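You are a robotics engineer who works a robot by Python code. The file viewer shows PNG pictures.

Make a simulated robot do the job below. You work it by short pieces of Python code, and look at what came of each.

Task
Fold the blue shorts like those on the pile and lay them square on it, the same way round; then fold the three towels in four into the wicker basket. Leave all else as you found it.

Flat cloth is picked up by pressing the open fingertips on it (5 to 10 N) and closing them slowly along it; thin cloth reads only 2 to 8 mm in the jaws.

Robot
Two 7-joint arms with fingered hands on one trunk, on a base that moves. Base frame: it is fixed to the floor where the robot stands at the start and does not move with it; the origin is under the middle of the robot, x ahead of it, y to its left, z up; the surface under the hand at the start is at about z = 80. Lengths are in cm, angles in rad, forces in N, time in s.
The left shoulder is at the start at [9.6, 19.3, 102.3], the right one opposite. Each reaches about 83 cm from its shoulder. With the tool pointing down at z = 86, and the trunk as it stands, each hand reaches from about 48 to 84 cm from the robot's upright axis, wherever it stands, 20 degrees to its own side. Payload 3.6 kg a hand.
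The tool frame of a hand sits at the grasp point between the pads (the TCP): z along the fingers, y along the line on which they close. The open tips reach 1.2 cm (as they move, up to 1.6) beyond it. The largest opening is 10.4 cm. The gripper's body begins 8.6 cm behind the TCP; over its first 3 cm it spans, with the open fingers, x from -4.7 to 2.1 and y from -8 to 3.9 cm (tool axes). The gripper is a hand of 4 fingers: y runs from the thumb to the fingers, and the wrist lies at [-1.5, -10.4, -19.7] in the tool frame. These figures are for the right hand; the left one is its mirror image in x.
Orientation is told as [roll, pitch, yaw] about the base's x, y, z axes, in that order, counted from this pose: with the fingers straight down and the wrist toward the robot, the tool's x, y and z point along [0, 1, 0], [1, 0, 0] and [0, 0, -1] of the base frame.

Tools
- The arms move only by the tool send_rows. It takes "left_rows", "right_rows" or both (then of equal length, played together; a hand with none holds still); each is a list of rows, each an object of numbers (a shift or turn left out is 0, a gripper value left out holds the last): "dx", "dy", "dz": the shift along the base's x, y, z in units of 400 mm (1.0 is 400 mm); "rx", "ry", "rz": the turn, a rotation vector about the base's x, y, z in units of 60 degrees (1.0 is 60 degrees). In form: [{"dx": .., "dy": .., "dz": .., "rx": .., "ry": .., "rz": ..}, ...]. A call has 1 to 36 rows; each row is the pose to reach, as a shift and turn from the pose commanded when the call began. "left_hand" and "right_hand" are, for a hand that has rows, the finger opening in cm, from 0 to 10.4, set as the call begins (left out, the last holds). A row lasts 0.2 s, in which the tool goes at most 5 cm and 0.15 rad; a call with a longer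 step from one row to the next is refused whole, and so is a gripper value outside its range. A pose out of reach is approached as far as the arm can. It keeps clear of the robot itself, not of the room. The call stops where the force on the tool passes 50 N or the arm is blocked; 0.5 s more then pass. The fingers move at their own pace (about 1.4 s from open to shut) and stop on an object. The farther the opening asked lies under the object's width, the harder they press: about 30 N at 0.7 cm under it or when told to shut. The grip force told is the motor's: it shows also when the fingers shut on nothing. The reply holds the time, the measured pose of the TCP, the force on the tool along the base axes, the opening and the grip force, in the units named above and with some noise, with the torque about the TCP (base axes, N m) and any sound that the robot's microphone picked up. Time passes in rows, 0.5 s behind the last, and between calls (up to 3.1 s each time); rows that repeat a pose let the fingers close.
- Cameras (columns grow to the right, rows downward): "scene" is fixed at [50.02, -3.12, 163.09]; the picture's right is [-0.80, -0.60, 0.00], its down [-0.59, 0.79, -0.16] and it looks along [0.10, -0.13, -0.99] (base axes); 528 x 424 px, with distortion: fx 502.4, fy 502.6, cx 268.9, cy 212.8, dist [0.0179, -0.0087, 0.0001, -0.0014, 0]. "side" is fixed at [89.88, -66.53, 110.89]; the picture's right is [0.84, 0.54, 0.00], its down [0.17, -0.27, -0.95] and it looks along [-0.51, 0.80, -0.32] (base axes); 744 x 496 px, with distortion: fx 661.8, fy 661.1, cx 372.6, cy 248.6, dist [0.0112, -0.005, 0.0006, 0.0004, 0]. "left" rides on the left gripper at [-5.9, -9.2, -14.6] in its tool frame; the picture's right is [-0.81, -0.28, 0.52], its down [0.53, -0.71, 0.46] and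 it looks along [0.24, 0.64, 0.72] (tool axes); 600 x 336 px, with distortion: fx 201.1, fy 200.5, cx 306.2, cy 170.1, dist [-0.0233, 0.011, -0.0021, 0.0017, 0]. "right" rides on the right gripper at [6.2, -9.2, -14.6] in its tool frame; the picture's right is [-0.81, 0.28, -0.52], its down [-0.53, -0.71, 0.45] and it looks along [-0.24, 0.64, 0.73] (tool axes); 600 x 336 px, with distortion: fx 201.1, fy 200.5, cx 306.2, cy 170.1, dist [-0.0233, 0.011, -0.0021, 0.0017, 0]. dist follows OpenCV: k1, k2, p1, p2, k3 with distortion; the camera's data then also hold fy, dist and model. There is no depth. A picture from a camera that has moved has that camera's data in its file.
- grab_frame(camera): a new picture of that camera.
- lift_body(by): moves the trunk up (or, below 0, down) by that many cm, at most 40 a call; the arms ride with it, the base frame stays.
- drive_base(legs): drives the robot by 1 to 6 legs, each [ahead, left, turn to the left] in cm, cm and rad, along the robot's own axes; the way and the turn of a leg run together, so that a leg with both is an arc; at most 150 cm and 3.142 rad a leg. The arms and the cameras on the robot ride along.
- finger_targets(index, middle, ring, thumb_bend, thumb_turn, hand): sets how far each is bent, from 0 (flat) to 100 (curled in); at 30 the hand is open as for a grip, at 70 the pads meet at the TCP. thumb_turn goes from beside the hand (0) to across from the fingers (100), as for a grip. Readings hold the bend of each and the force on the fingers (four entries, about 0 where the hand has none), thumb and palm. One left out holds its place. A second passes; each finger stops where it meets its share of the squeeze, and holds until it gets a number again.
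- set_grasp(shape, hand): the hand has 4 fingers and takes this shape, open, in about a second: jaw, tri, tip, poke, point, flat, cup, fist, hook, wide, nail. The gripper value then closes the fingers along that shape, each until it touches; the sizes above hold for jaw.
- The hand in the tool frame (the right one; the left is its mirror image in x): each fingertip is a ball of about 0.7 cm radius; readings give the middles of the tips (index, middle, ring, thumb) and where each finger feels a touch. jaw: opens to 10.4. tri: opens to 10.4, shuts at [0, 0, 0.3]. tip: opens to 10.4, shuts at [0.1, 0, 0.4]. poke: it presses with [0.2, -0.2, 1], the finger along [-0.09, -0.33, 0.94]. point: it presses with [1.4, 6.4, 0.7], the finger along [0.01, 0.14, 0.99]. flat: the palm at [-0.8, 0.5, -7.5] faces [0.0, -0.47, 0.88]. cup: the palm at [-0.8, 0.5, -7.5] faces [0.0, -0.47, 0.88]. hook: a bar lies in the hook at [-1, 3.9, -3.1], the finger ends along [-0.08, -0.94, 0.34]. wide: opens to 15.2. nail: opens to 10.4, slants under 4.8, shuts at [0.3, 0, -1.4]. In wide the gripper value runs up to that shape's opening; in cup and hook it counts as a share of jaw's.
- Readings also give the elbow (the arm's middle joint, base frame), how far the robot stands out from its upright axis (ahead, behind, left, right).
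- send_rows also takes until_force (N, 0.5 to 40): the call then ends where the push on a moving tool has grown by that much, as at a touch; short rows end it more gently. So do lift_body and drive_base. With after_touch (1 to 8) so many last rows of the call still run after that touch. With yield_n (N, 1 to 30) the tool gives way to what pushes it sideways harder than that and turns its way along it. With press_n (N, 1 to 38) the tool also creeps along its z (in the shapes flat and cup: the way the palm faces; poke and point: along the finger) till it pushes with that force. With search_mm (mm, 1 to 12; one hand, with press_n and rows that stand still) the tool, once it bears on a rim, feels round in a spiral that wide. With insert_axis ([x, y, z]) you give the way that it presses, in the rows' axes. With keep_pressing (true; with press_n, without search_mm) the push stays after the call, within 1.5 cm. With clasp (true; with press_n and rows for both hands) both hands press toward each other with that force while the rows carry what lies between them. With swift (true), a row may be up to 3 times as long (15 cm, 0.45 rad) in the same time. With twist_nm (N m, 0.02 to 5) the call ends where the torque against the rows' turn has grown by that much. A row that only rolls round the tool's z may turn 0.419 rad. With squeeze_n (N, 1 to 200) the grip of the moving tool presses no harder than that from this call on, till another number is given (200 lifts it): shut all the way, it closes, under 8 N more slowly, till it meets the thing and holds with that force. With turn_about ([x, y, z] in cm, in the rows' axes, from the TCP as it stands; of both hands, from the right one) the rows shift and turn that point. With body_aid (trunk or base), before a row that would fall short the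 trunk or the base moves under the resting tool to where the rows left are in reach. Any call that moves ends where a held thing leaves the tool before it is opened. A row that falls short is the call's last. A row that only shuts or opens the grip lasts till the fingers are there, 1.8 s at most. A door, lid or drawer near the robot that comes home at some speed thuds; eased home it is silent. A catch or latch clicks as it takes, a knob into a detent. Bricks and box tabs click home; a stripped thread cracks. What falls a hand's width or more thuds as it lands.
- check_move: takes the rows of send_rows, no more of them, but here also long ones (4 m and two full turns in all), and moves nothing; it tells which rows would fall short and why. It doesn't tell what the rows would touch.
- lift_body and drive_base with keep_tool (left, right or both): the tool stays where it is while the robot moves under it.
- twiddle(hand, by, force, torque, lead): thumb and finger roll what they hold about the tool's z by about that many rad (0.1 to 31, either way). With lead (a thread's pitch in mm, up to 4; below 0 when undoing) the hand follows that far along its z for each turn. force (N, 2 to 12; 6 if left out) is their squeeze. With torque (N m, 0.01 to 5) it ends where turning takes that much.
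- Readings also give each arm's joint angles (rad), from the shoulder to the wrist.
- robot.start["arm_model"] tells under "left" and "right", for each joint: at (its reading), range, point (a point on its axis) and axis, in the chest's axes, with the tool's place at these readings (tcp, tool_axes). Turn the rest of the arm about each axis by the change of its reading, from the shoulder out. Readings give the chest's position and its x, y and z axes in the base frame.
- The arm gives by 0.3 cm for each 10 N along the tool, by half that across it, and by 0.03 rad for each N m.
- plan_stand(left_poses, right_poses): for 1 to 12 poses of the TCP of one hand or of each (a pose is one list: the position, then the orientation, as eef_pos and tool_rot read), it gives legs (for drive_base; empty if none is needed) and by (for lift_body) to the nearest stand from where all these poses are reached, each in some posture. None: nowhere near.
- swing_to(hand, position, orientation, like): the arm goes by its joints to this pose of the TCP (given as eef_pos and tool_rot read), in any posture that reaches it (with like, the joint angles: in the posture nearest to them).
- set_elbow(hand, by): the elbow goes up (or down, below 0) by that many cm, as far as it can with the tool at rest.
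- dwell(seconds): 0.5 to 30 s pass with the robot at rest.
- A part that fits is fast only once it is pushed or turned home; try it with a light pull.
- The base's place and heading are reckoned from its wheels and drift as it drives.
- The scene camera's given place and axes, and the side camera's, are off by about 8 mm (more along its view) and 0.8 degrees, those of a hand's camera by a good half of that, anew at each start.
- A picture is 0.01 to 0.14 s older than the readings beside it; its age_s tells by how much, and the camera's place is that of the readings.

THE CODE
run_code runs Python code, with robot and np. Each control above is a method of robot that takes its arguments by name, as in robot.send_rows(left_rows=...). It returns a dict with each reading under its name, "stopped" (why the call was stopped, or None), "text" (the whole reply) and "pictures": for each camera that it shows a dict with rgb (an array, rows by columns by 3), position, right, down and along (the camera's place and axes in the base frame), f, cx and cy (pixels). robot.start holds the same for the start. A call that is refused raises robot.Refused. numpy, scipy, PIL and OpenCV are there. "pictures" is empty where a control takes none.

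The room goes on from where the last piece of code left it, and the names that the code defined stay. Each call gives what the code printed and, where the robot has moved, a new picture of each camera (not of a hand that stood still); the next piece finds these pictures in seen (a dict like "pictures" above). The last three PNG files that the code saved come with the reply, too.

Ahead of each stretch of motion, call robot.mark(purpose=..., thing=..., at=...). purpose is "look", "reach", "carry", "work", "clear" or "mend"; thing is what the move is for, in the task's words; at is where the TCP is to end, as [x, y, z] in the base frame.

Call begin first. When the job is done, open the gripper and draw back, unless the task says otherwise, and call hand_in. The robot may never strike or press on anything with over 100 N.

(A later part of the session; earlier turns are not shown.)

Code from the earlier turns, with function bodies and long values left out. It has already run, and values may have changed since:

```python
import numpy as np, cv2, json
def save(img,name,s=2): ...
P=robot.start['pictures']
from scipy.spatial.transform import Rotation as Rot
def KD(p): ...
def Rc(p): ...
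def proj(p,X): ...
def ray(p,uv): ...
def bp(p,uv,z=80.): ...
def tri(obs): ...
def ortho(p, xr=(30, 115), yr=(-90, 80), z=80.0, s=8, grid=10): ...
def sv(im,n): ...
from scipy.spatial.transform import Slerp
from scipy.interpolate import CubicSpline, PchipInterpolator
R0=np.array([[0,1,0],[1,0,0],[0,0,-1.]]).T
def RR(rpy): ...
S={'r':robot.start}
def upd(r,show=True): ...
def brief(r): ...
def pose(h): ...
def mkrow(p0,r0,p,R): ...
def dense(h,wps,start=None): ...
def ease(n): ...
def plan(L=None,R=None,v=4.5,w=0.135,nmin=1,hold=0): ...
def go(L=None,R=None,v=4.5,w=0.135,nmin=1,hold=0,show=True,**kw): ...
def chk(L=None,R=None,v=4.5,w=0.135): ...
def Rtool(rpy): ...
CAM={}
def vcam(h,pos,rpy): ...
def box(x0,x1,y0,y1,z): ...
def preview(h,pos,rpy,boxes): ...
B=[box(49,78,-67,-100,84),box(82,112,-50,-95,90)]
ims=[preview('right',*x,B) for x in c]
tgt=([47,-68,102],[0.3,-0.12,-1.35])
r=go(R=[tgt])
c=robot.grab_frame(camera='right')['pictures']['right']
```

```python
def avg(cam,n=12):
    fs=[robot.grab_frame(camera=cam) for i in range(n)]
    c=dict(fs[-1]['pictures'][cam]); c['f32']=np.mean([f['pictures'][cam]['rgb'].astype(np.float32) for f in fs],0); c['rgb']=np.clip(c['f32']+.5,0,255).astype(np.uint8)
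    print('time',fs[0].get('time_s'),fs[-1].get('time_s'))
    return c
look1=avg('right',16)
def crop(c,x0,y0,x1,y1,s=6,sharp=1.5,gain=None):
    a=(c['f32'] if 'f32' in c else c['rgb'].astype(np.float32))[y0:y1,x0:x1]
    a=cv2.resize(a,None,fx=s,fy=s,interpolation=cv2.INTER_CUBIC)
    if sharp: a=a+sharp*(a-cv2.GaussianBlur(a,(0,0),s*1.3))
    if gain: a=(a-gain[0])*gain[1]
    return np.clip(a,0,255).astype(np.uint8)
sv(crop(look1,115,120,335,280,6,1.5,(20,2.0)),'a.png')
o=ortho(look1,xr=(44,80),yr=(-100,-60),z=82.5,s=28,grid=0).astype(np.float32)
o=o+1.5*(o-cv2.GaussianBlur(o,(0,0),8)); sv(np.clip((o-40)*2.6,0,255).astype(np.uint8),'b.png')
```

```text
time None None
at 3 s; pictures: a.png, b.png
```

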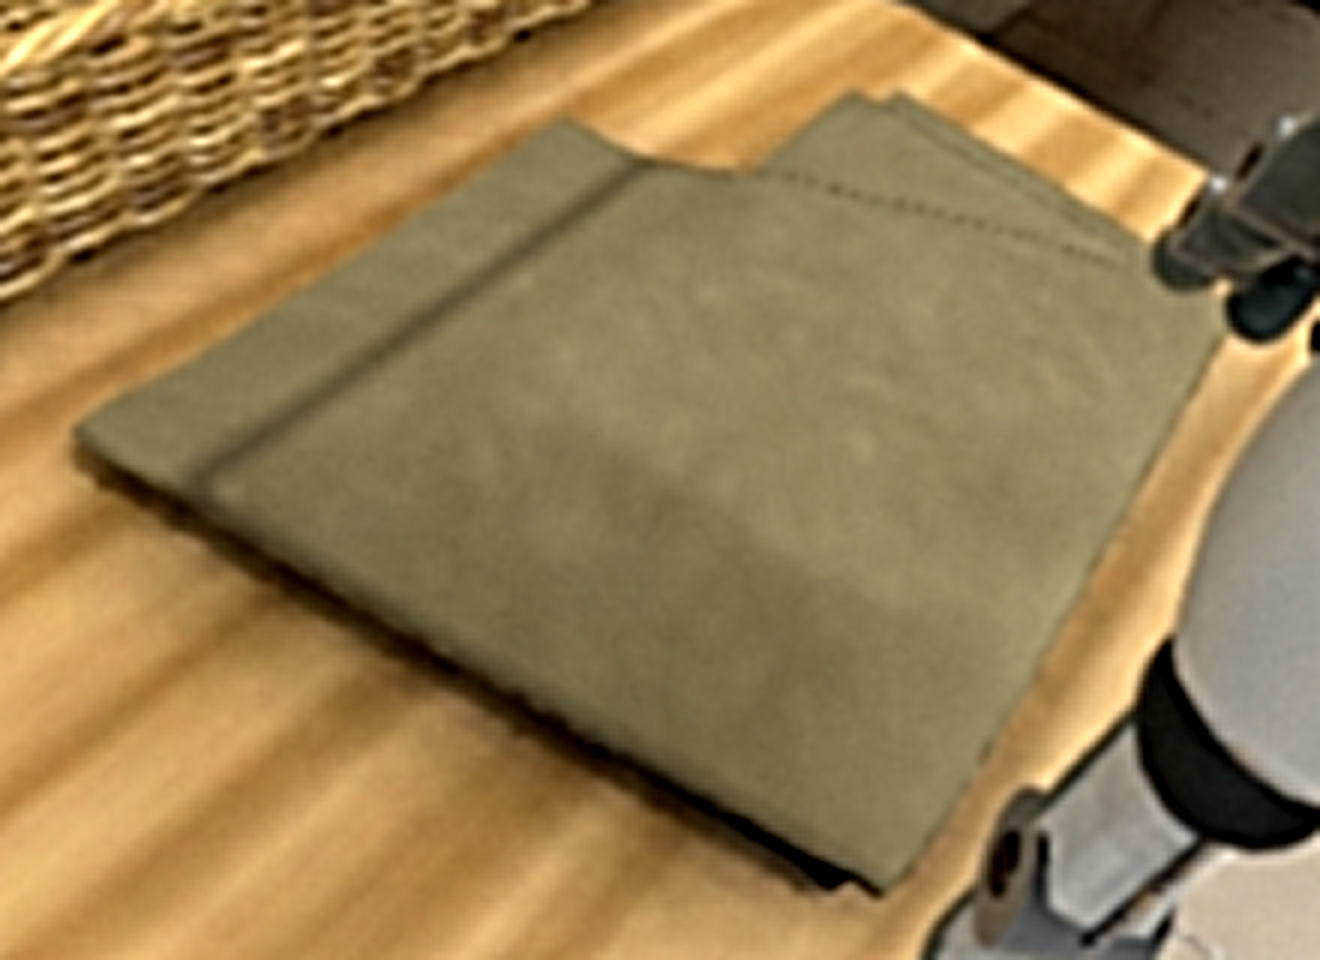

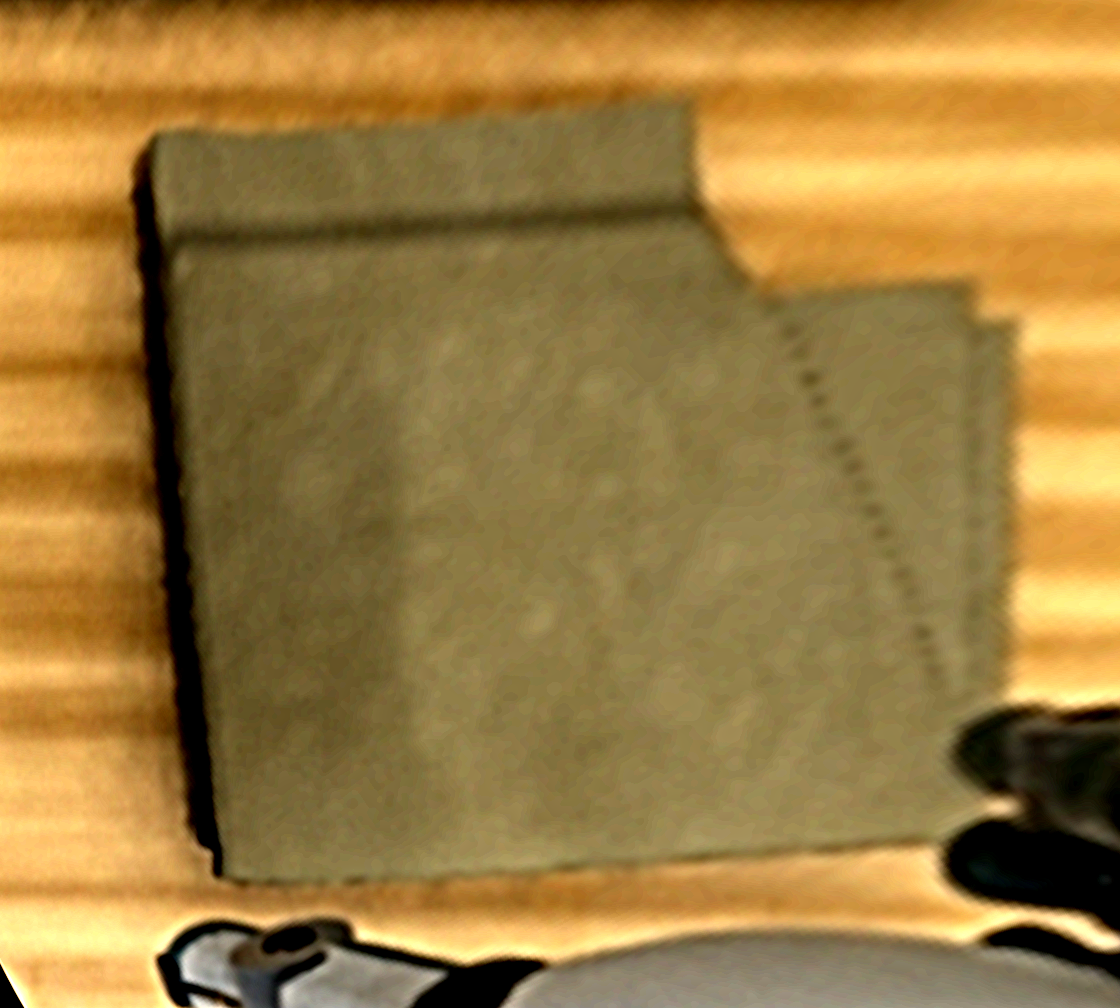

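```python
sd=seen['side']; sc=seen['scene']
def bpy(p,uv,y):
    d=ray(p,uv); t=(y-p['position'][1])/d[:,1]; return p['position']+d*t[:,None]
print('torso front',bpy(sd,[[187,135],[172,180],[158,235],[150,268],[212,20]],0.3).round(1))
print('left leg',bpy(sd,[[150,272],[215,338]],10).round(1),'right leg',bpy(sd,[[75,310],[128,388]],-9).round(1))
# pile near-left top corner from two views
sv(crop(P['right'],395,245,475,336,10,1.0,(0,1.6)),'a.png')
sv(crop(seen['scene'],440,0,528,40,10,1.0,(0,1.6)),'b.png')
AM=robot.start['arm_model']
def fk(h,q,full=False):
    m=AM[h]; Rm=np.eye(3); t=np.zeros(3); pts=[];axs=[]
    for i in range(7):
        a=np.array(m['axis'][i]); a=a/np.linalg.norm(a); p=np.array(m['point'][i])
        pts.append(Rm@p+t); axs.append(Rm@a)
        Ri=Rot.from_rotvec(a*(q[i]-m['at'][i])).as_matrix()
        t=Rm@(p-Ri@p)+t; Rm=Rm@Ri
    pos=Rm@np.array(m['tcp'])+t; T=Rm@np.array(m['tool_axes']).T
    return (pos,T,np.array(pts),np.array(axs)) if full else (pos,T)
r=S['r']; Cp=np.array(r['chest position']); CA=np.array(r['chest axes']).T
for h in('left','right'):
    p,T=fk(h,r[h+'_joint angles']); print(h,Cp+CA@p,r[h+'_eef_pos'])
print(r['text'])
for L,Rr in [([[95,5,81,0,0,0],[99,-29,82,0,0,-0.3]],[[52,12,81,0,0,0.8],[58,-45,82,0,0,0]]),
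             ([[95,5,81,0,0,0]],[[52,12,81,0,0,0.8]]),([[99,-29,82,0,0,-0.3]],[[58,-45,82,0,0,0]]),
             ([[52,12,81,0,0,0],[58,-45,82,0,0,-0.8]],[[95,5,81,0,0,0.3],[99,-29,82,0,0,0]])]:
    print(robot.plan_stand(left_poses=L,right_poses=Rr)['text'])
```

```text
torso front [[ 15.7   0.3  95.9]
 [ 11.5   0.3  88.7]
 [  7.    0.3  79.2]
 [  4.1   0.3  73. ]
 [ 22.4   0.3 111.6]]
left leg [[-8.5 10.  66.7]
 [ 7.5 10.  57.1]] right leg [[-3.8 -9.  67.1]
 [ 7.4 -9.  56.2]]
left [55.96203797 14.62716458 93.88459656] [55.96, 14.63, 93.83]
right [ 46.97441714 -67.99537195 102.04170631] [46.97, -68.02, 102.03]
time_s: 3.0
left_eef_pos: [55.96, 14.63, 93.83]
left_tool_rot: [0.0, 0.0, 0.0]
left_contact_force: [-0.4, -0.1, 0.1]
left_torque: [0.03, -0.05, 0.01]
left_gripper_width: 10.37
left_finger_force: 0.0
left_shape: jaw
left_bend: [30.0, 30.0, 30.0, 30.0, 97.0]
left_finger forces: [0.1, 0.1, 0.0, 0.0, 0.0, 0.1]
left_fingertips: [[-0.63, 5.79, 0.26], [1.12, 5.95, 0.32], [2.83, 5.94, 0.0], [0.05, -5.95, 0.15]]
left_joint angles: [1.789, 0.546, -0.6, 1.983, 0.798, -2.011, 0.803]
left_elbow: [35.7, 34.0, 93.1]
right_eef_pos: [46.97, -68.02, 102.03]
right_tool_rot: [0.297, -0.115, -1.349]
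right_contact_force: [0.9, 1.5, -2.1]
right_torque: [-0.33, -0.04, -0.17]
right_gripper_width: 10.37
right_finger_force: 0.0
right_shape: jaw
right_bend: [30.0, 30.0, 30.0, 30.0, 97.0]
right_finger forces: [0.1, 0.0, 0.1, 0.0, 0.0, 0.1]
right_fingertips: [[0.64, 5.81, 0.29], [-1.07, 5.83, 0.39], [-2.76, 5.86, 0.06], [-0.02, -5.85, 0.26]]
right_joint angles: [1.717, 1.471, -0.415, 1.379, -2.342, 1.588, -2.091]
right_elbow: [14.6, -50.2, 102.5]
right joints allow a turn about the tool's z of: [1.222, -0.698]
trunk travel left (down, up): [-25.0, 28.6]
robot x, y, heading: [-0.06, 0.27, -0.001]
stands out: [64.0, 29.0, 42.0, 76.0]
chest position: [8.0, 0.01, 103.39]
chest axes: [[0.8009, 0.0, -0.5988], [0.0, 1.0, 0.0], [0.5988, 0.0001, 0.8009]]
legs: None
by: None
legs: [[30.0, -7.5, 0.0]]
by: 10.0
legs: [[22.5, -30.0, 0.0], [0.0, 0.0, -0.524]]
by: -10.0
legs: [[37.5, -22.5, 0.0], [0.0, 0.0, 0.524]]
by: 20.0
at 3 s; pictures: scene, side, a.png, b.png
```

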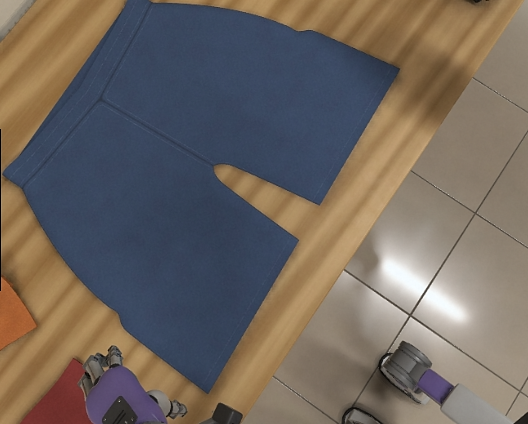

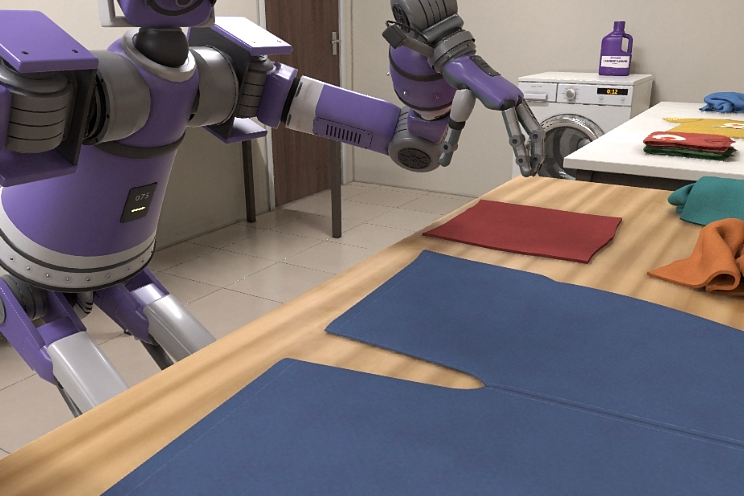

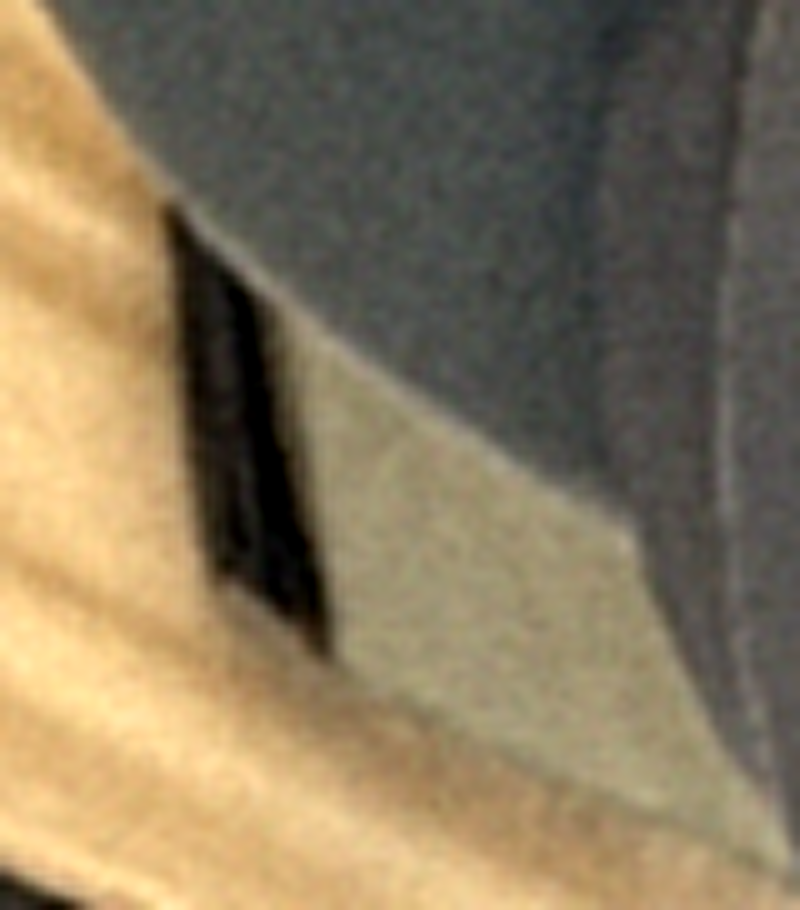

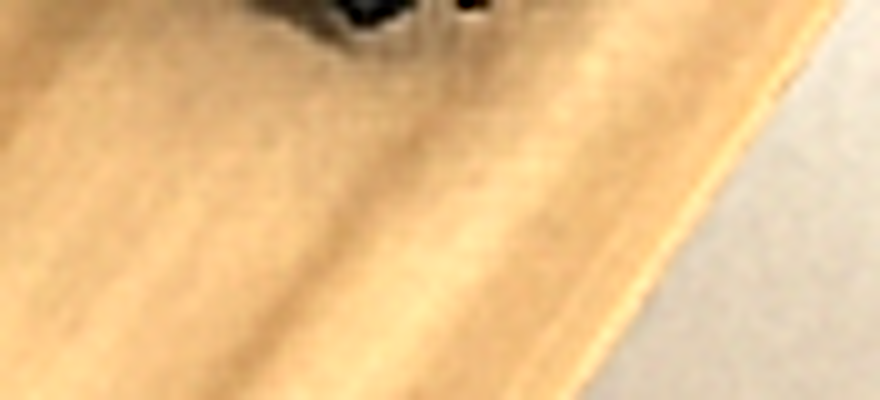

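```python
print(tri([(P['right'],[427.6,310.5]),(look1,[261.2,268.2])]))
from scipy.optimize import least_squares
def fkf(h,q):
    m=AMn[h]; Rm=np.eye(3); t=np.zeros(3); pts=np.zeros((7,3));axs=np.zeros((7,3))
    for i in range(7):
        a=m['ax'][i]; p=m['pt'][i]; pts[i]=Rm@p+t; axs[i]=Rm@a
        th=q[i]-m['at'][i]; K=m['K'][i]; Ri=np.eye(3)+np.sin(th)*K+(1-np.cos(th))*m['K2'][i]
        t=Rm@(p-Ri@p)+t; Rm=Rm@Ri
    return Rm@m['tcp']+t,Rm@m['T'],pts,axs
AMn={}
for h in AM:
    ax=np.array(AM[h]['axis']); ax/=np.linalg.norm(ax,axis=1,keepdims=True)
    K=[np.array([[0,-a[2],a[1]],[a[2],0,-a[0]],[-a[1],a[0],0]]) for a in ax]
    AMn[h]=dict(ax=ax,pt=np.array(AM[h]['point']),at=np.array(AM[h]['at']),K=K,K2=[k@k for k in K],tcp=np.array(AM[h]['tcp']),T=np.array(AM[h]['tool_axes']).T,rg=np.array(AM[h]['range']))
def chest(base,Cp0=np.array([8,0,103.45]),pitch=0.6415):
    Rz=Rot.from_euler('z',base[2]).as_matrix()
    return np.array([base[0],base[1],0])+Rz@Cp0, Rz@Rot.from_euler('y',pitch).as_matrix()
def ik(h,pos,rpy,ch,q0,it=60):
    Cp,CA=ch; pt=CA.T@(np.array(pos)-Cp); Tt=CA.T@Rtool(rpy); q=np.array(q0,float); rg=AMn[h]['rg']
    for k in range(it):
        p,T,pts,axs=fkf(h,q); E=Tt@T.T
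        e=np.r_[pt-p,30*Rot.from_matrix(E).as_rotvec()]
        if np.linalg.norm(e)<0.05:break
        J=np.vstack([np.cross(axs,p-pts).T,30*axs.T]); act=np.ones(7)
        for _ in range(3):
            Ja=J*act; dq=Ja.T@np.linalg.solve(Ja@Ja.T+4*np.eye(6),e)
            bad=((q<=rg[:,0]+1e-6)&(dq<0))|((q>=rg[:,1]-1e-6)&(dq>0))
            if not bad.any():break
            act[bad]=0
        m=np.abs(dq).max(); q=np.clip(q+dq*min(1,0.4/max(m,1e-9)),rg[:,0],rg[:,1])
    return q,np.linalg.norm(e),Cp+CA@pts[3]
Q0={h:np.array(S['r'][h+'_joint angles']) for h in('left','right')}
Q0['right']=np.array(robot.start['right_joint angles'])
import time; t=time.time()
# reach map for right hand, z=81, by yaw
ch=chest([0,0,0]); yaws=[-1.2,-0.8,-0.4,0,0.4,0.8,1.2,1.6,2.0]
for yaw in yaws:
    print('yaw',yaw,' cols y=40..-60')
    for x in range(85,20,-8):
        s=''
        for y in range(40,-61,-10):
            q,e,el=ik('right',[x,y,81],[0,0,yaw],ch,Q0['right'],40)
            s+=' %3d'%el[2] if e<0.3 else '   .'
        print('%3d'%x,s)
print(time.time()-t)
```

```text
(array([ 48.44521769, -67.74739174,  83.00377925]), [array([-0.5, -1.9]), array([2.1, 0.6])])
yaw -1.2  cols y=40..-60
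 85    .   .   .   .   .   .   .   .   .   .   .
 77    .   .   .   .   .   .   .   .   .   .   .
 69    .   .   .   .   .  99  97  94  94  96   .
 61    .   .   .   . 102 102  99  95  92  92  94
 53    .   .   . 104 105 104 103  98  92  93  93
 45    .   .   . 106 107 107 105 101  95 102 104
 37    .   .   . 107 107 107 107   . 104 110 109
 29    .   .   . 108 109   .   .   .   . 112 110
 21    .   .   .   . 112   .   .   .   .   . 109
yaw -0.8  cols y=40..-60
 85    .   .   .   .   .   .   .   .   .   .   .
 77    .   .   .   .   .   .  98  97   .   .   .
 69    .   .   .   .  97  94  93  92  93  94   .
 61    .   .   . 100  99  96  91  91  91  92  93
 53    .   .   . 103 103 100  95  91  93  95  97
 45    .   .   . 105 105 104 100  92 100 107 106
 37    .   .   . 107 107 106   .   . 111 111 109
 29    .   .   . 108 107   .   .   .   . 111 110
 21    .   .   .   . 111   .   .   .   .   . 107
yaw -0.4  cols y=40..-60
 85    .   .   .   .   .   .   .   .   .   .   .
 77    .   .   .   .   .  97  95  95  99   .   .
 69    .   .   .  98  94  92  91  91  92  94   .
 61    .   .   .  96  93  91  90  90  91  92  97
 53    .   . 100  98  96  90  89  91  95  99  99
 45    .   . 102 102 101  96  90  95 107 108 106
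 37    .   . 101 104 104   .   .   . 111 111 109
 29    .   .   . 106 106   .   .   .   . 111   .
 21    .   .   .   .   .   .   .   .   .   .   .
yaw 0  cols y=40..-60
 85    .   .   .   .   .   .   .   .   .   .   .
 77    .   .   .   .  98  96  95  97   .   .   .
 69    .   .   .  96  93  91  91  91  96   .   .
 61    .   .  96  93  91  90  89  90  92   .   .
 53    .   .  96  93  90  89  89  92  97   .   .
 45    .   .  98  96  90  88  90 101 109   .   .
 37    .   . 101 100  97   .   .   . 112   .   .
 29    .   .   . 103   .   .   .   . 112   . 122
 21    .   .   .   .   .   .   .   .   . 126 122
yaw 0.4  cols y=40..-60
 85    .   .   .   .   .   .   .   .   .   .   .
 77    .   .   .   .   .   .   .   .   .   .   .
 69    .   .   .  95  92  91  95   .   .   .   .
 61    .   .  95  92  90  89  89 104   .   .   .
 53    .   .  93  91  88  88  89  92   .   .   .
 45    .  99  93  90  88  88  91 106   . 121 115
 37    .   .  95  91   .   .   . 112 126 123 118
 29    .   .  99  96   .   .   .   . 126 124 120
 21    .   .   . 102   .   .   .   .   .   .   .
yaw 0.8  cols y=40..-60
 85    .   .   .   .   .   .   .   .   .   .   .
 77    .   .   .   .   .   .   .   .   .   .   .
 69    .   .   .   .   .   .   .   .   .   .   .
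 61    .   .  94  91  90   .   .   .   .   .   .
 53    .  96  92  89  88  88   .   .   . 114   .
 45    .  94  91  88  87  87 101 124 123 118 110
 37    .  95  91  88   .   .   . 126 124 121 115
 29    .   .  93  89   .   .   .   . 126 123 117
 21    .   .  98   .   .   .   .   .   .   .   .
yaw 1.2  cols y=40..-60
 85    .   .   .   .   .   .   .   .   .   .   .
 77    .   .   .   .   .   .   .   .   .   .   .
 69    .   .   .   .   .   .   .   .   .   .   .
 61    .   .   .   .   .   .   .   .   .   .   .
 53    .   .  98 104   .   .   .   .   . 109   .
 45    .  93  90  87  91   .   .   .   . 116   .
 37    .  93  89  86  85 104   . 125 123   . 111
 29    .  93  90  86   .   .   .   .   .   . 114
 21    .   .  92   .   .   .   .   .   .   .   .
yaw 1.6  cols y=40..-60
 85    .   .   .   .   .   .   .   .   .   .   .
 77    .   .   .   .   .   .   .   .   .   .   .
 69    .   .   .   .   .   .   .   .   .   .   .
 61    .   .   .   .   .   .   .   .   .   .   .
 53    .   .   .   .   .   .   .   .   .   .   .
 45    .   .   .   .   .   .   .   .   .   .   .
 37    . 104  96 107   .   .   .   .   .   .   .
 29    .  92  88  85   .   .   .   .   .   .   .
 21    .  92  89   .   .   .   .   .   .   .   .
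yaw 2.0  cols y=40..-60
 85    .   .   .   .   .   .   .   .   .   .   .
 77    .   .   .   .   .   .   .   .   .   .   .
 69    .   .   .   .   .   .   .   .   .   .   .
 61    .   .   .   .   .   .   .   .   .   .   .
 53    .   .   .   .   .   .   .   .   .   .   .
 45    .   . 116 119   .   .   .   .   .   .   .
 37    .   .   . 121   .   .   .   .   .   .   .
 29    .   .   .   .   .   .   .   .   . 102 104
 21    .   .  93  92   .   .   .   .  97  98 101
6.364403963088989
at 3 s; pictures: none, as the robot has not moved
```

```python
print('side cam seen from hand cams',proj(P['right'],P['side']['position']),proj(look1,P['side']['position']))
def segd(a,b,c,d,n=8):
    A=np.linspace(a,b,n);Bq=np.linspace(c,d,n); return np.linalg.norm(A[:,None]-Bq[None],axis=2).min()
def links(h,q,ch):
    p,T,pts,axs=fkf(h,q); W=lambda x: ch[0]+ch[1]@x
    cam=p+T@CAM[h][0]
    return [(W(pts[1]),W(pts[3]),6),(W(pts[3]),W(pts[5]),6),(W(pts[5]),W(pts[6]),6),(W(pts[6]),W(p+T@np.array([0,-2,-9])),5),(W(p+T@np.array([0,-2,-9])),W(p),4),(W(cam),W(cam),2.5)]
def body(ch):
    W=lambda x: ch[0]+ch[1]@np.array(x,float)
    return [(W([0,0,-25]),W([0,0,-4]),12),(W([0,0,8]),W([0,0,20]),10)]
def clear(qL,qR,ch):
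    a=links('left',qL,ch); b=links('right',qR,ch); bd=body(ch)
    c1=min(segd(x[0],x[1],y[0],y[1])-x[2]-y[2] for x in a for y in b)
    c2=min(segd(x[0],x[1],y[0],y[1])-x[2]-y[2] for x in a[1:]+b[1:] for y in bd)
    return c1,c2
def test(base,Lp,Rp,q=None):
    ch=chest(base); q=q or Q0
    qL,eL,elL=ik('left',Lp[:3],Lp[3:],ch,q['left'],40); 
    if eL>0.3: return None
    qR,eR,elR=ik('right',Rp[:3],Rp[3:],ch,q['right'],40)
    if eR>0.3: return None
    return qL,qR,elL[2],elR[2],clear(qL,qR,ch)
t=time.time()
for name,far,near in(('start',[93,5,81],[55,12,81]),('end',[97.5,-30,83],[61,-45,83])):
  res=[]
  for hd in(-0.9,-0.7,-0.5,-0.3,0):
    for bx in(18,22,26):
      for by in range(-40,41,8):
        ch=chest([bx,by,hd]); Ls=[];Rs=[]
        for yw in(-1.2,-0.8,-0.4,0,0.4):
            q,e,el=ik('left',far,[0,0,yw],ch,Q0['left'],25)
            if e<0.3: Ls.append((yw,q,el[2]))
        if not Ls: continue
        for yw in(-1.2,-0.8,-0.4,0,0.4,0.8):
            q,e,el=ik('right',near,[0,0,yw],ch,Q0['right'],25)
            if e<0.3: Rs.append((yw,q,el[2]))
        if not Rs: continue
        best=max(((min(clear(a[1],b[1],ch)),a[0],b[0]) for a in Ls for b in Rs))
        if best[0]>0: print(name,hd,bx,by,'L',[a[0] for a in Ls],'R',[(b[0],int(b[2])) for b in Rs],np.round(best,1))
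print(time.time()-t)
```

```text
] [15.2  0.4  0.4]
end -0.9 18 -8 L [-1.2, -0.8, -0.4, 0, 0.4] R [(-1.2, 97), (-0.8, 94), (-0.4, 92), (0, 91)] [18.1  0.4  0. ]
end -0.9 18 0 L [-0.8, -0.4, 0] R [(-1.2, 95), (-0.8, 93), (-0.4, 92), (0, 96)] [21.4  0.   0. ]
end -0.9 22 -40 L [-1.2, -0.8, -0.4, 0, 0.4] R [(0, 97), (0.4, 93), (0.8, 92)] [5.9 0.4 0.8]
end -0.9 22 -32 L [-1.2, -0.8, -0.4, 0, 0.4] R [(-0.8, 102), (-0.4, 97), (0, 93), (0.4, 91), (0.8, 105)] [8.3 0.4 0.8]
end -0.9 22 -24 L [-1.2, -0.8, -0.4, 0, 0.4] R [(-1.2, 104), (-0.8, 100), (-0.4, 94), (0, 91), (0.4, 90)] [10.5  0.4  0.4]
end -0.9 22 -16 L [-1.2, -0.8, -0.4, 0, 0.4] R [(-1.2, 101), (-0.8, 95), (-0.4, 92), (0, 90), (0.4, 93)] [14.6  0.4  0.4]
end -0.9 22 -8 L [-1.2, -0.8, -0.4, 0, 0.4] R [(-1.2, 98), (-0.8, 93), (-0.4, 91), (0, 90)] [16.6  0.4  0. ]
end -0.9 22 0 L [-1.2, -0.8, -0.4, 0, 0.4] R [(-1.2, 94), (-0.8, 92), (-0.4, 91), (0, 93)] [21.7  0.   0. ]
end -0.9 22 8 L [-0.8, -0.4, 0] R [(-1.2, 94), (-0.8, 92), (-0.4, 92)] [23.8 -0.8 -0.4]
end -0.9 26 -40 L [-1.2, -0.8, -0.4, 0, 0.4] R [(0, 97), (0.4, 92), (0.8, 90)] [4.5 0.4 0.8]
end -0.9 26 -32 L [-1.2, -0.8, -0.4, 0, 0.4] R [(-0.8, 103), (-0.4, 98), (0, 93), (0.4, 90), (0.8, 92)] [7.7 0.4 0.8]
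end -0.9 26 -24 L [-1.2, -0.8, -0.4, 0, 0.4] R [(-1.2, 105), (-0.8, 100), (-0.4, 94), (0, 90), (0.4, 88)] [7.9 0.4 0.4]
end -0.9 26 -16 L [-1.2, -0.8, -0.4, 0, 0.4] R [(-1.2, 102), (-0.8, 96), (-0.4, 91), (0, 89), (0.4, 89)] [12.6  0.4  0.4]
end -0.9 26 -8 L [-1.2, -0.8, -0.4, 0, 0.4] R [(-1.2, 98), (-0.8, 92), (-0.4, 90), (0, 89)] [14.8  0.4  0. ]
end -0.9 26 0 L [-1.2, -0.8, -0.4, 0, 0.4] R [(-1.2, 94), (-0.8, 91), (-0.4, 90), (0, 90)] [21.1  0.4  0. ]
end -0.9 26 8 L [-1.2, -0.8, -0.4, 0, 0.4] R [(-1.2, 92), (-0.8, 91), (-0.4, 91)] [23.7 -0.8 -0.4]
end -0.7 18 -40 L [-1.2, -0.8, -0.4, 0, 0.4] R [(-0.4, 100), (0, 95), (0.4, 92), (0.8, 91)] [10.5  0.4  0.8]
end -0.7 18 -32 L [-1.2, -0.8, -0.4, 0, 0.4] R [(-1.2, 105), (-0.8, 102), (-0.4, 96), (0, 92), (0.4, 90), (0.8, 98)] [12.1  0.4  0.8]
end -0.7 18 -24 L [-1.2, -0.8, -0.4, 0, 0.4] R [(-1.2, 104), (-0.8, 99), (-0.4, 93), (0, 91), (0.4, 89)] [12.5  0.4  0.4]
end -0.7 18 -16 L [-1.2, -0.8, -0.4, 0, 0.4] R [(-1.2, 101), (-0.8, 94), (-0.4, 91), (0, 90), (0.4, 90)] [17.1  0.4  0.4]
end -0.7 18 -8 L [-0.8, -0.4, 0, 0.4] R [(-1.2, 97), (-0.8, 92), (-0.4, 90), (0, 90)] [19.2  0.   0. ]
end -0.7 18 0 L [-0.4] R [(-1.2, 93), (-0.8, 91), (-0.4, 90), (0, 90)] [19.4 -0.4  0. ]
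end -0.7 22 -40 L [-1.2, -0.8, -0.4, 0, 0.4] R [(-0.8, 103), (-0.4, 101), (0, 95), (0.4, 92), (0.8, 90)] [7.7 0.4 0.8]
end -0.7 22 -32 L [-1.2, -0.8, -0.4, 0, 0.4] R [(-1.2, 106), (-0.8, 103), (-0.4, 97), (0, 92), (0.4, 89), (0.8, 89)] [9.7 0.4 0.8]
end -0.7 22 -24 L [-1.2, -0.8, -0.4, 0, 0.4] R [(-1.2, 105), (-0.8, 99), (-0.4, 93), (0, 90), (0.4, 88)] [10.   0.4  0.4]
end -0.7 22 -16 L [-1.2, -0.8, -0.4, 0, 0.4] R [(-1.2, 103), (-0.8, 95), (-0.4, 90), (0, 89), (0.4, 88)] [15.   0.4  0.4]
end -0.7 22 -8 L [-1.2, -0.8, -0.4, 0, 0.4] R [(-1.2, 99), (-0.8, 91), (-0.4, 90), (0, 89)] [17.4  0.4  0. ]
end -0.7 22 0 L [-1.2, -0.8, -0.4, 0] R [(-1.2, 93), (-0.8, 91), (-0.4, 90), (0, 89)] [23.9 -0.8  0. ]
end -0.7 26 -40 L [-1.2, -0.8, -0.4, 0, 0.4] R [(-0.8, 106), (-0.4, 101), (0, 96), (0.4, 91), (0.8, 89)] [4.4 0.4 0.8]
end -0.7 26 -32 L [-1.2, -0.8, -0.4, 0, 0.4] R [(-1.2, 107), (-0.8, 104), (-0.4, 98), (0, 91), (0.4, 89), (0.8, 87)] [6.9 0.4 0.8]
end -0.7 26 -24 L [-1.2, -0.8, -0.4, 0, 0.4] R [(-1.2, 106), (-0.8, 101), (-0.4, 92), (0, 89), (0.4, 87)] [7.8 0.4 0.4]
end -0.7 26 -16 L [-1.2, -0.8, -0.4, 0, 0.4] R [(-1.2, 105), (-0.8, 96), (-0.4, 90), (0, 88), (0.4, 87)] [13.3  0.4  0.4]
end -0.7 26 -8 L [-1.2, -0.8, -0.4, 0, 0.4] R [(-1.2, 99), (-0.8, 90), (-0.4, 89), (0, 88)] [16.   0.4  0. ]
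end -0.7 26 0 L [-1.2, -0.8, -0.4, 0, 0.4] R [(-1.2, 92), (-0.8, 90), (-0.4, 89), (0, 89)] [22.7  0.   0. ]
end -0.7 26 8 L [-0.8, -0.4] R [(-1.2, 91), (-0.8, 90), (-0.4, 90)] [21.1 -0.8 -0.4]
end -0.5 18 -40 L [-1.2, -0.8, -0.4, 0, 0.4] R [(-1.2, 107), (-0.8, 105), (-0.4, 99), (0, 94), (0.4, 91), (0.8, 89)] [9.8 0.4 0.8]
end -0.5 18 -32 L [-1.2, -0.8, -0.4, 0, 0.4] R [(-1.2, 106), (-0.8, 103), (-0.4, 96), (0, 91), (0.4, 89), (0.8, 88)] [12.2  0.4  0.8]
end -0.5 18 -24 L [-1.2, -0.8, -0.4, 0, 0.4] R [(-1.2, 105), (-0.8, 99), (-0.4, 91), (0, 89), (0.4, 88)] [12.9  0.4  0.4]
end -0.5 18 -16 L [-0.8, -0.4, 0, 0.4] R [(-1.2, 103), (-0.8, 94), (-0.4, 90), (0, 89), (0.4, 88)] [18.2  0.   0.4]
end -0.5 18 -8 L [-0.4] R [(-1.2, 99), (-0.8, 91), (-0.4, 90), (0, 89)] [18.8 -0.4  0. ]
end -0.5 22 -40 L [-1.2, -0.8, -0.4, 0, 0.4] R [(-1.2, 108), (-0.8, 106), (-0.4, 100), (0, 94), (0.4, 90), (0.8, 88)] [6.6 0.4 0.8]
end -0.5 22 -32 L [-1.2, -0.8, -0.4, 0, 0.4] R [(-1.2, 107), (-0.8, 104), (-0.4, 97), (0, 90), (0.4, 88), (0.8, 87)] [9.5 0.4 0.8]
end -0.5 22 -24 L [-1.2, -0.8, -0.4, 0, 0.4] R [(-1.2, 106), (-0.8, 101), (-0.4, 91), (0, 89), (0.4, 87)] [10.8  0.4  0.4]
end -0.5 22 -16 L [-1.2, -0.8, -0.4, 0, 0.4] R [(-1.2, 105), (-0.8, 96), (-0.4, 90), (0, 88), (0.4, 88)] [16.5  0.4  0.4]
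end -0.5 22 -8 L [-1.2, -0.8, -0.4, 0, 0.4] R [(-1.2, 99), (-0.8, 90), (-0.4, 89), (0, 89)] [19.2  0.   0. ]
end -0.5 26 -40 L [-1.2, -0.8, -0.4, 0, 0.4] R [(-1.2, 108), (-0.8, 106), (-0.4, 102), (0, 95), (0.4, 90), (0.8, 88)] [3.6 0.4 0.8]
end -0.5 26 -32 L [-1.2, -0.8, -0.4, 0, 0.4] R [(-1.2, 108), (-0.8, 105), (-0.4, 98), (0, 90), (0.4, 88), (0.8, 87)] [7.1 0.4 0.8]
end -0.5 26 -24 L [-1.2, -0.8, -0.4, 0, 0.4] R [(-1.2, 107), (-0.8, 103), (-0.4, 92), (0, 88), (0.4, 87), (0.8, 95)] [12.1  0.4  0.8]
end -0.5 26 -16 L [-1.2, -0.8, -0.4, 0, 0.4] R [(-1.2, 105), (-0.8, 97), (-0.4, 89), (0, 88), (0.4, 88)] [14.6  0.4  0.4]
end -0.5 26 -8 L [-1.2, -0.8, -0.4, 0, 0.4] R [(-1.2, 100), (-0.8, 90), (-0.4, 90), (0, 89)] [18.1  0.4  0. ]
end -0.5 26 0 L [-1.2, -0.8, -0.4, 0] R [(-1.2, 94), (-0.8, 91), (-0.4, 91), (0, 91)] [20.5 -0.8  0. ]
end -0.3 18 -40 L [-0.8, -0.4, 0, 0.4] R [(-1.2, 108), (-0.8, 105), (-0.4, 99), (0, 92), (0.4, 89), (0.8, 88)] [9.5 0.4 0.8]
end -0.3 18 -32 L [-0.8, -0.4, 0, 0.4] R [(-1.2, 107), (-0.8, 105), (-0.4, 97), (0, 90), (0.4, 88), (0.8, 87)] [13.   0.4  0.8]
end -0.3 18 -24 L [-0.8, -0.4, 0, 0.4] R [(-1.2, 105), (-0.8, 100), (-0.4, 90), (0, 89), (0.4, 88)] [14.4  0.4  0.4]
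end -0.3 18 -16 L [-0.4] R [(-1.2, 104), (-0.8, 95), (-0.4, 90), (0, 89), (0.4, 89)] [15.2 -0.4  0.4]
end -0.3 22 -40 L [-1.2, -0.8, -0.4, 0, 0.4] R [(-1.2, 109), (-0.8, 106), (-0.4, 102), (0, 93), (0.4, 89), (0.8, 87)] [6.6 0.4 0.8]
end -0.3 22 -32 L [-1.2, -0.8, -0.4, 0, 0.4] R [(-1.2, 108), (-0.8, 105), (-0.4, 98), (0, 90), (0.4, 88), (0.8, 87)] [10.6  0.4  0.8]
end -0.3 22 -24 L [-1.2, -0.8, -0.4, 0, 0.4] R [(-1.2, 107), (-0.8, 103), (-0.4, 92), (0, 89), (0.4, 88), (0.8, 96)] [15.3  0.4  0.8]
end -0.3 22 -16 L [-0.8, -0.4, 0, 0.4] R [(-1.2, 105), (-0.8, 97), (-0.4, 90), (0, 90), (0.4, 90)] [17.9  0.   0.4]
end -0.3 26 -40 L [-1.2, -0.8, -0.4, 0, 0.4] R [(-1.2, 109), (-0.8, 107), (-0.4, 104), (0, 95), (0.4, 89), (0.8, 87)] [3.8 0.4 0.8]
end -0.3 26 -32 L [-1.2, -0.8, -0.4, 0, 0.4] R [(-1.2, 109), (-0.8, 106), (-0.4, 100), (0.8, 86)] [8.1 0.4 0.8]
end -0.3 26 -24 L [-1.2, -0.8, -0.4, 0, 0.4] R [(-1.2, 108), (-0.8, 104), (0.8, 89)] [13.4  0.4  0.8]
end -0.3 26 -16 L [-1.2, -0.8, -0.4, 0, 0.4] R [(-1.2, 105), (0.4, 91)] [16.2  0.4  0.4]
end -0.3 26 -8 L [-0.8, -0.4, 0] R [(-1.2, 101), (-0.8, 92), (-0.4, 94), (0, 97)] [19.  -0.8  0. ]
end 0 18 -40 L [0] R [(-1.2, 109), (-0.8, 107), (-0.4, 102), (0, 92), (0.4, 89), (0.8, 87)] [11.1  0.   0.8]
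end 0 22 -40 L [-0.8, -0.4, 0, 0.4] R [(-1.2, 109), (-0.8, 108), (-0.4, 104), (0.8, 87)] [8.6 0.4 0.8]
end 0 22 -32 L [-0.8, -0.4, 0, 0.4] R [(-1.2, 109), (-0.8, 106)] [ 5.5  0.  -1.2]
end 0 22 -24 L [-0.4, 0] R [(-1.2, 108), (0.8, 101)] [12.6 -0.4  0.8]
end 0 26 -40 L [-1.2, -0.8, -0.4, 0, 0.4] R [(-1.2, 110), (-0.8, 108)] [ 2.4  0.4 -1.2]
end 0 26 -32 L [-1.2, -0.8, -0.4, 0, 0.4] R [(-1.2, 110)] [ 2.3  0.4 -1.2]
end 0 26 -16 L [-0.4, 0] R [(0.8, 127)] [11.8 -0.4  0.8]
13.702133417129517
at 3 s; pictures: none, as the robot has not moved
```

```python
def feas(base,far,near,ys=(-1.2,-0.8,-0.4,0,0.4,0.8)):
    ch=chest(base); Ls=[];Rs=[]
    for yw in ys:
        q,e,el=ik('left',far,[0,0,yw],ch,Q0['left'],25)
        if e<0.3: Ls.append((yw,q,el[2]))
    if not Ls: return None
    for yw in ys:
        q,e,el=ik('right',near,[0,0,yw],ch,Q0['right'],25)
        if e<0.3: Rs.append((yw,q,el[2]))
    if not Rs: return None
    best=max(((min(clear(a[1],b[1],ch)),a[0],b[0]) for a in Ls for b in Rs))
    return [a[0] for a in Ls],[(b[0],int(b[2])) for b in Rs],np.round(best,1).tolist()
n=0
for hd in(-0.9,-0.7,-0.5,-0.3):
    for bx in(22,26):
        for by in (-12,-6,0,6):
            a=feas([bx,by,hd],[93,5,81],[55,12,81])
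            if not a or a[2][0]<0: continue
            b=feas([bx,by,hd],[97.5,-30,83],[61,-45,83])
            if b: print(hd,bx,by,'start',a,'end',b[0],[x[0] for x in b[1]])
```

```text
at 3 s; pictures: none, as the robot has not moved
```

```python
for hd in(-0.9,-0.7,-0.5,-0.3):
    for bx in(22,26):
        for by in (-6,2,10,18,26):
            a=feas([bx,by,hd],[93,5,81],[55,12,81])
            if a: print(hd,bx,by,a)
```

```text
-0.9 22 10 ([-1.2, -0.8, -0.4, 0, 0.4, 0.8], [(0.4, 94), (0.8, 91)], [-0.3, 0.8, 0.8])
-0.9 22 18 ([-1.2, -0.8, -0.4, 0, 0.4, 0.8], [(-0.4, 100), (0, 95), (0.4, 90), (0.8, 88)], [5.1, 0.8, 0.8])
-0.9 22 26 ([-1.2, -0.8, -0.4, 0, 0.4, 0.8], [(-1.2, 105), (-0.8, 102), (-0.4, 95), (0, 90), (0.4, 88), (0.8, 91)], [7.8, 0.8, 0.8])
-0.9 26 10 ([-1.2, -0.8, -0.4, 0, 0.4, 0.8], [(0.4, 94), (0.8, 91)], [-1.1, 0.8, 0.8])
-0.9 26 18 ([-1.2, -0.8, -0.4, 0, 0.4, 0.8], [(-0.4, 100), (0, 94), (0.4, 90), (0.8, 87)], [1.3, 0.8, 0.8])
-0.9 26 26 ([-1.2, -0.8, -0.4, 0, 0.4, 0.8], [(-1.2, 106), (-0.8, 102), (-0.4, 96), (0, 90), (0.4, 87), (0.8, 86)], [4.9, 0.8, 0.8])
-0.7 22 2 ([-1.2, -0.8, -0.4, 0, 0.4, 0.8], [(0.8, 93)], [-1.9, -0.4, 0.8])
-0.7 22 10 ([-1.2, -0.8, -0.4, 0, 0.4, 0.8], [(0, 98), (0.4, 93), (0.8, 89)], [2.8, 0.8, 0.8])
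-0.7 22 18 ([-1.2, -0.8, -0.4, 0, 0.4, 0.8], [(-0.8, 104), (-0.4, 100), (0, 93), (0.4, 89), (0.8, 87)], [4.1, 0.8, 0.8])
-0.7 22 26 ([-1.2, -0.8, -0.4, 0, 0.4, 0.8], [(-1.2, 106), (-0.8, 103), (-0.4, 95), (0, 89), (0.4, 87), (0.8, 85)], [7.3, 0.8, 0.8])
-0.7 26 2 ([-1.2, -0.8, -0.4, 0, 0.4, 0.8], [(0.8, 93)], [-4.2, 0.8, 0.8])
-0.7 26 10 ([-1.2, -0.8, -0.4, 0, 0.4, 0.8], [(0, 99), (0.4, 93), (0.8, 89)], [-0.0, 0.8, 0.8])
-0.7 26 18 ([-1.2, -0.8, -0.4, 0, 0.4, 0.8], [(-0.8, 105), (-0.4, 101), (0, 93), (0.4, 89), (0.8, 86)], [0.8, 0.8, 0.8])
-0.7 26 26 ([-1.2, -0.8, -0.4, 0, 0.4, 0.8], [(-1.2, 106), (-0.8, 103), (-0.4, 96), (0, 89), (0.4, 86), (0.8, 85)], [4.8, 0.8, 0.8])
-0.5 22 2 ([-1.2, -0.8, -0.4, 0, 0.4, 0.8], [(0.4, 96), (0.8, 92)], [-0.1, -0.8, 0.8])
-0.5 22 10 ([-1.2, -0.8, -0.4, 0, 0.4, 0.8], [(-0.4, 103), (0, 97), (0.4, 91), (0.8, 88)], [2.1, 0.8, 0.8])
-0.5 22 18 ([-1.2, -0.8, -0.4, 0, 0.4, 0.8], [(-1.2, 107), (-0.8, 105), (-0.4, 101), (0, 92), (0.4, 88), (0.8, 86)], [3.7, 0.8, 0.8])
-0.5 22 26 ([-1.2, -0.8, -0.4, 0, 0.4, 0.8], [(-1.2, 107), (-0.8, 104), (-0.4, 97), (0, 88), (0.4, 86), (0.8, 85)], [7.7, 0.4, 0.8])
-0.5 26 2 ([-1.2, -0.8, -0.4, 0, 0.4, 0.8], [(0.4, 98), (0.8, 92)], [-0.4, 0.0, 0.8])
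-0.5 26 10 ([-1.2, -0.8, -0.4, 0, 0.4, 0.8], [(-0.4, 103), (0, 99), (0.4, 92), (0.8, 88)], [-1.2, 0.8, 0.8])
-0.5 26 18 ([-1.2, -0.8, -0.4, 0, 0.4, 0.8], [(-1.2, 107), (-0.8, 106), (-0.4, 102), (0, 93), (0.8, 85)], [0.5, 0.8, 0.8])
-0.5 26 26 ([-1.2, -0.8, -0.4, 0, 0.4, 0.8], [(-1.2, 107), (-0.8, 105)], [-0.4, 0.8, -1.2])
-0.3 22 -6 ([-1.2, -0.8, -0.4, 0, 0.4, 0.8], [(0.8, 93)], [-3.3, -0.8, 0.8])
-0.3 22 2 ([-1.2, -0.8, -0.4, 0, 0.4, 0.8], [(0, 100), (0.4, 95), (0.8, 90)], [2.0, -0.4, 0.8])
-0.3 22 10 ([-1.2, -0.8, -0.4, 0, 0.4, 0.8], [(-1.2, 107), (-0.8, 106), (-0.4, 104), (0, 97), (0.4, 90), (0.8, 87)], [1.4, 0.8, 0.8])
-0.3 22 18 ([-1.2, -0.8, -0.4, 0, 0.4, 0.8], [(-1.2, 107), (-0.8, 106), (-0.4, 102), (0.8, 85)], [4.1, 0.4, 0.8])
-0.3 22 26 ([-1.2, -0.8, -0.4, 0, 0.4], [(-1.2, 107), (-0.8, 105)], [2.0, -0.4, -1.2])
-0.3 26 -6 ([-1.2, -0.8, -0.4, 0, 0.4, 0.8], [(0.8, 94)], [-3.1, -1.2, 0.8])
-0.3 26 2 ([-1.2, -0.8, -0.4, 0, 0.4, 0.8], [(0, 102), (0.4, 96), (0.8, 91)], [-1.1, 0.8, 0.8])
-0.3 26 10 ([-1.2, -0.8, -0.4, 0, 0.4, 0.8], [(-1.2, 108), (-0.8, 107), (-0.4, 105), (0, 100), (0.4, 91), (0.8, 87)], [-1.7, 0.8, 0.8])
-0.3 26 18 ([-1.2, -0.8, -0.4, 0, 0.4, 0.8], [(-1.2, 108), (-0.8, 106)], [-0.3, -0.4, -1.2])
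-0.3 26 26 ([-1.2, -0.8, -0.4, 0, 0.4], [(-1.2, 107)], [-1.2, 0.4, -1.2])
at 3 s; pictures: none, as the robot has not moved
```

```python
def tips(r,h): return np.array(r[h+'_eef_pos'])+np.array(r[h+'_fingertips'])@Rtool(r[h+'_tool_rot']).T
def tipcrop(c,r,h,s=6,half=45):
    uv=proj(c,tips(r,h)); m=uv.mean(0).astype(int); H,W=c['rgb'].shape[:2]
    x0=int(np.clip(m[0]-half*1.3,0,W-2.6*half)); y0=int(np.clip(m[1]-half,0,H-2*half))
    im=crop(c,x0,y0,x0+int(2.6*half),y0+2*half,s,0.7,(0,1.3)).copy()
    for u,X in zip(uv,tips(r,h)):
        rad=0.7*c['f']/((X-c['position'])@c['along'])
        cv2.circle(im,(int((u[0]-x0+.5)*s),int((u[1]-y0+.5)*s)),int(rad*s),(0,255,0),1)
    return im
st=robot.start
sv(np.vstack([np.hstack([tipcrop(P['scene'],st,'left'),tipcrop(P['scene'],st,'right')]),np.hstack([tipcrop(P['side'],st,'left'),tipcrop(P['side'],st,'right')])]),'a.png')
sv(np.hstack([tipcrop(P['left'],st,'left',3,85),tipcrop(P['right'],st,'right',3,85)]),'b.png')
```

```text
at 3 s; pictures: a.png, b.png
```

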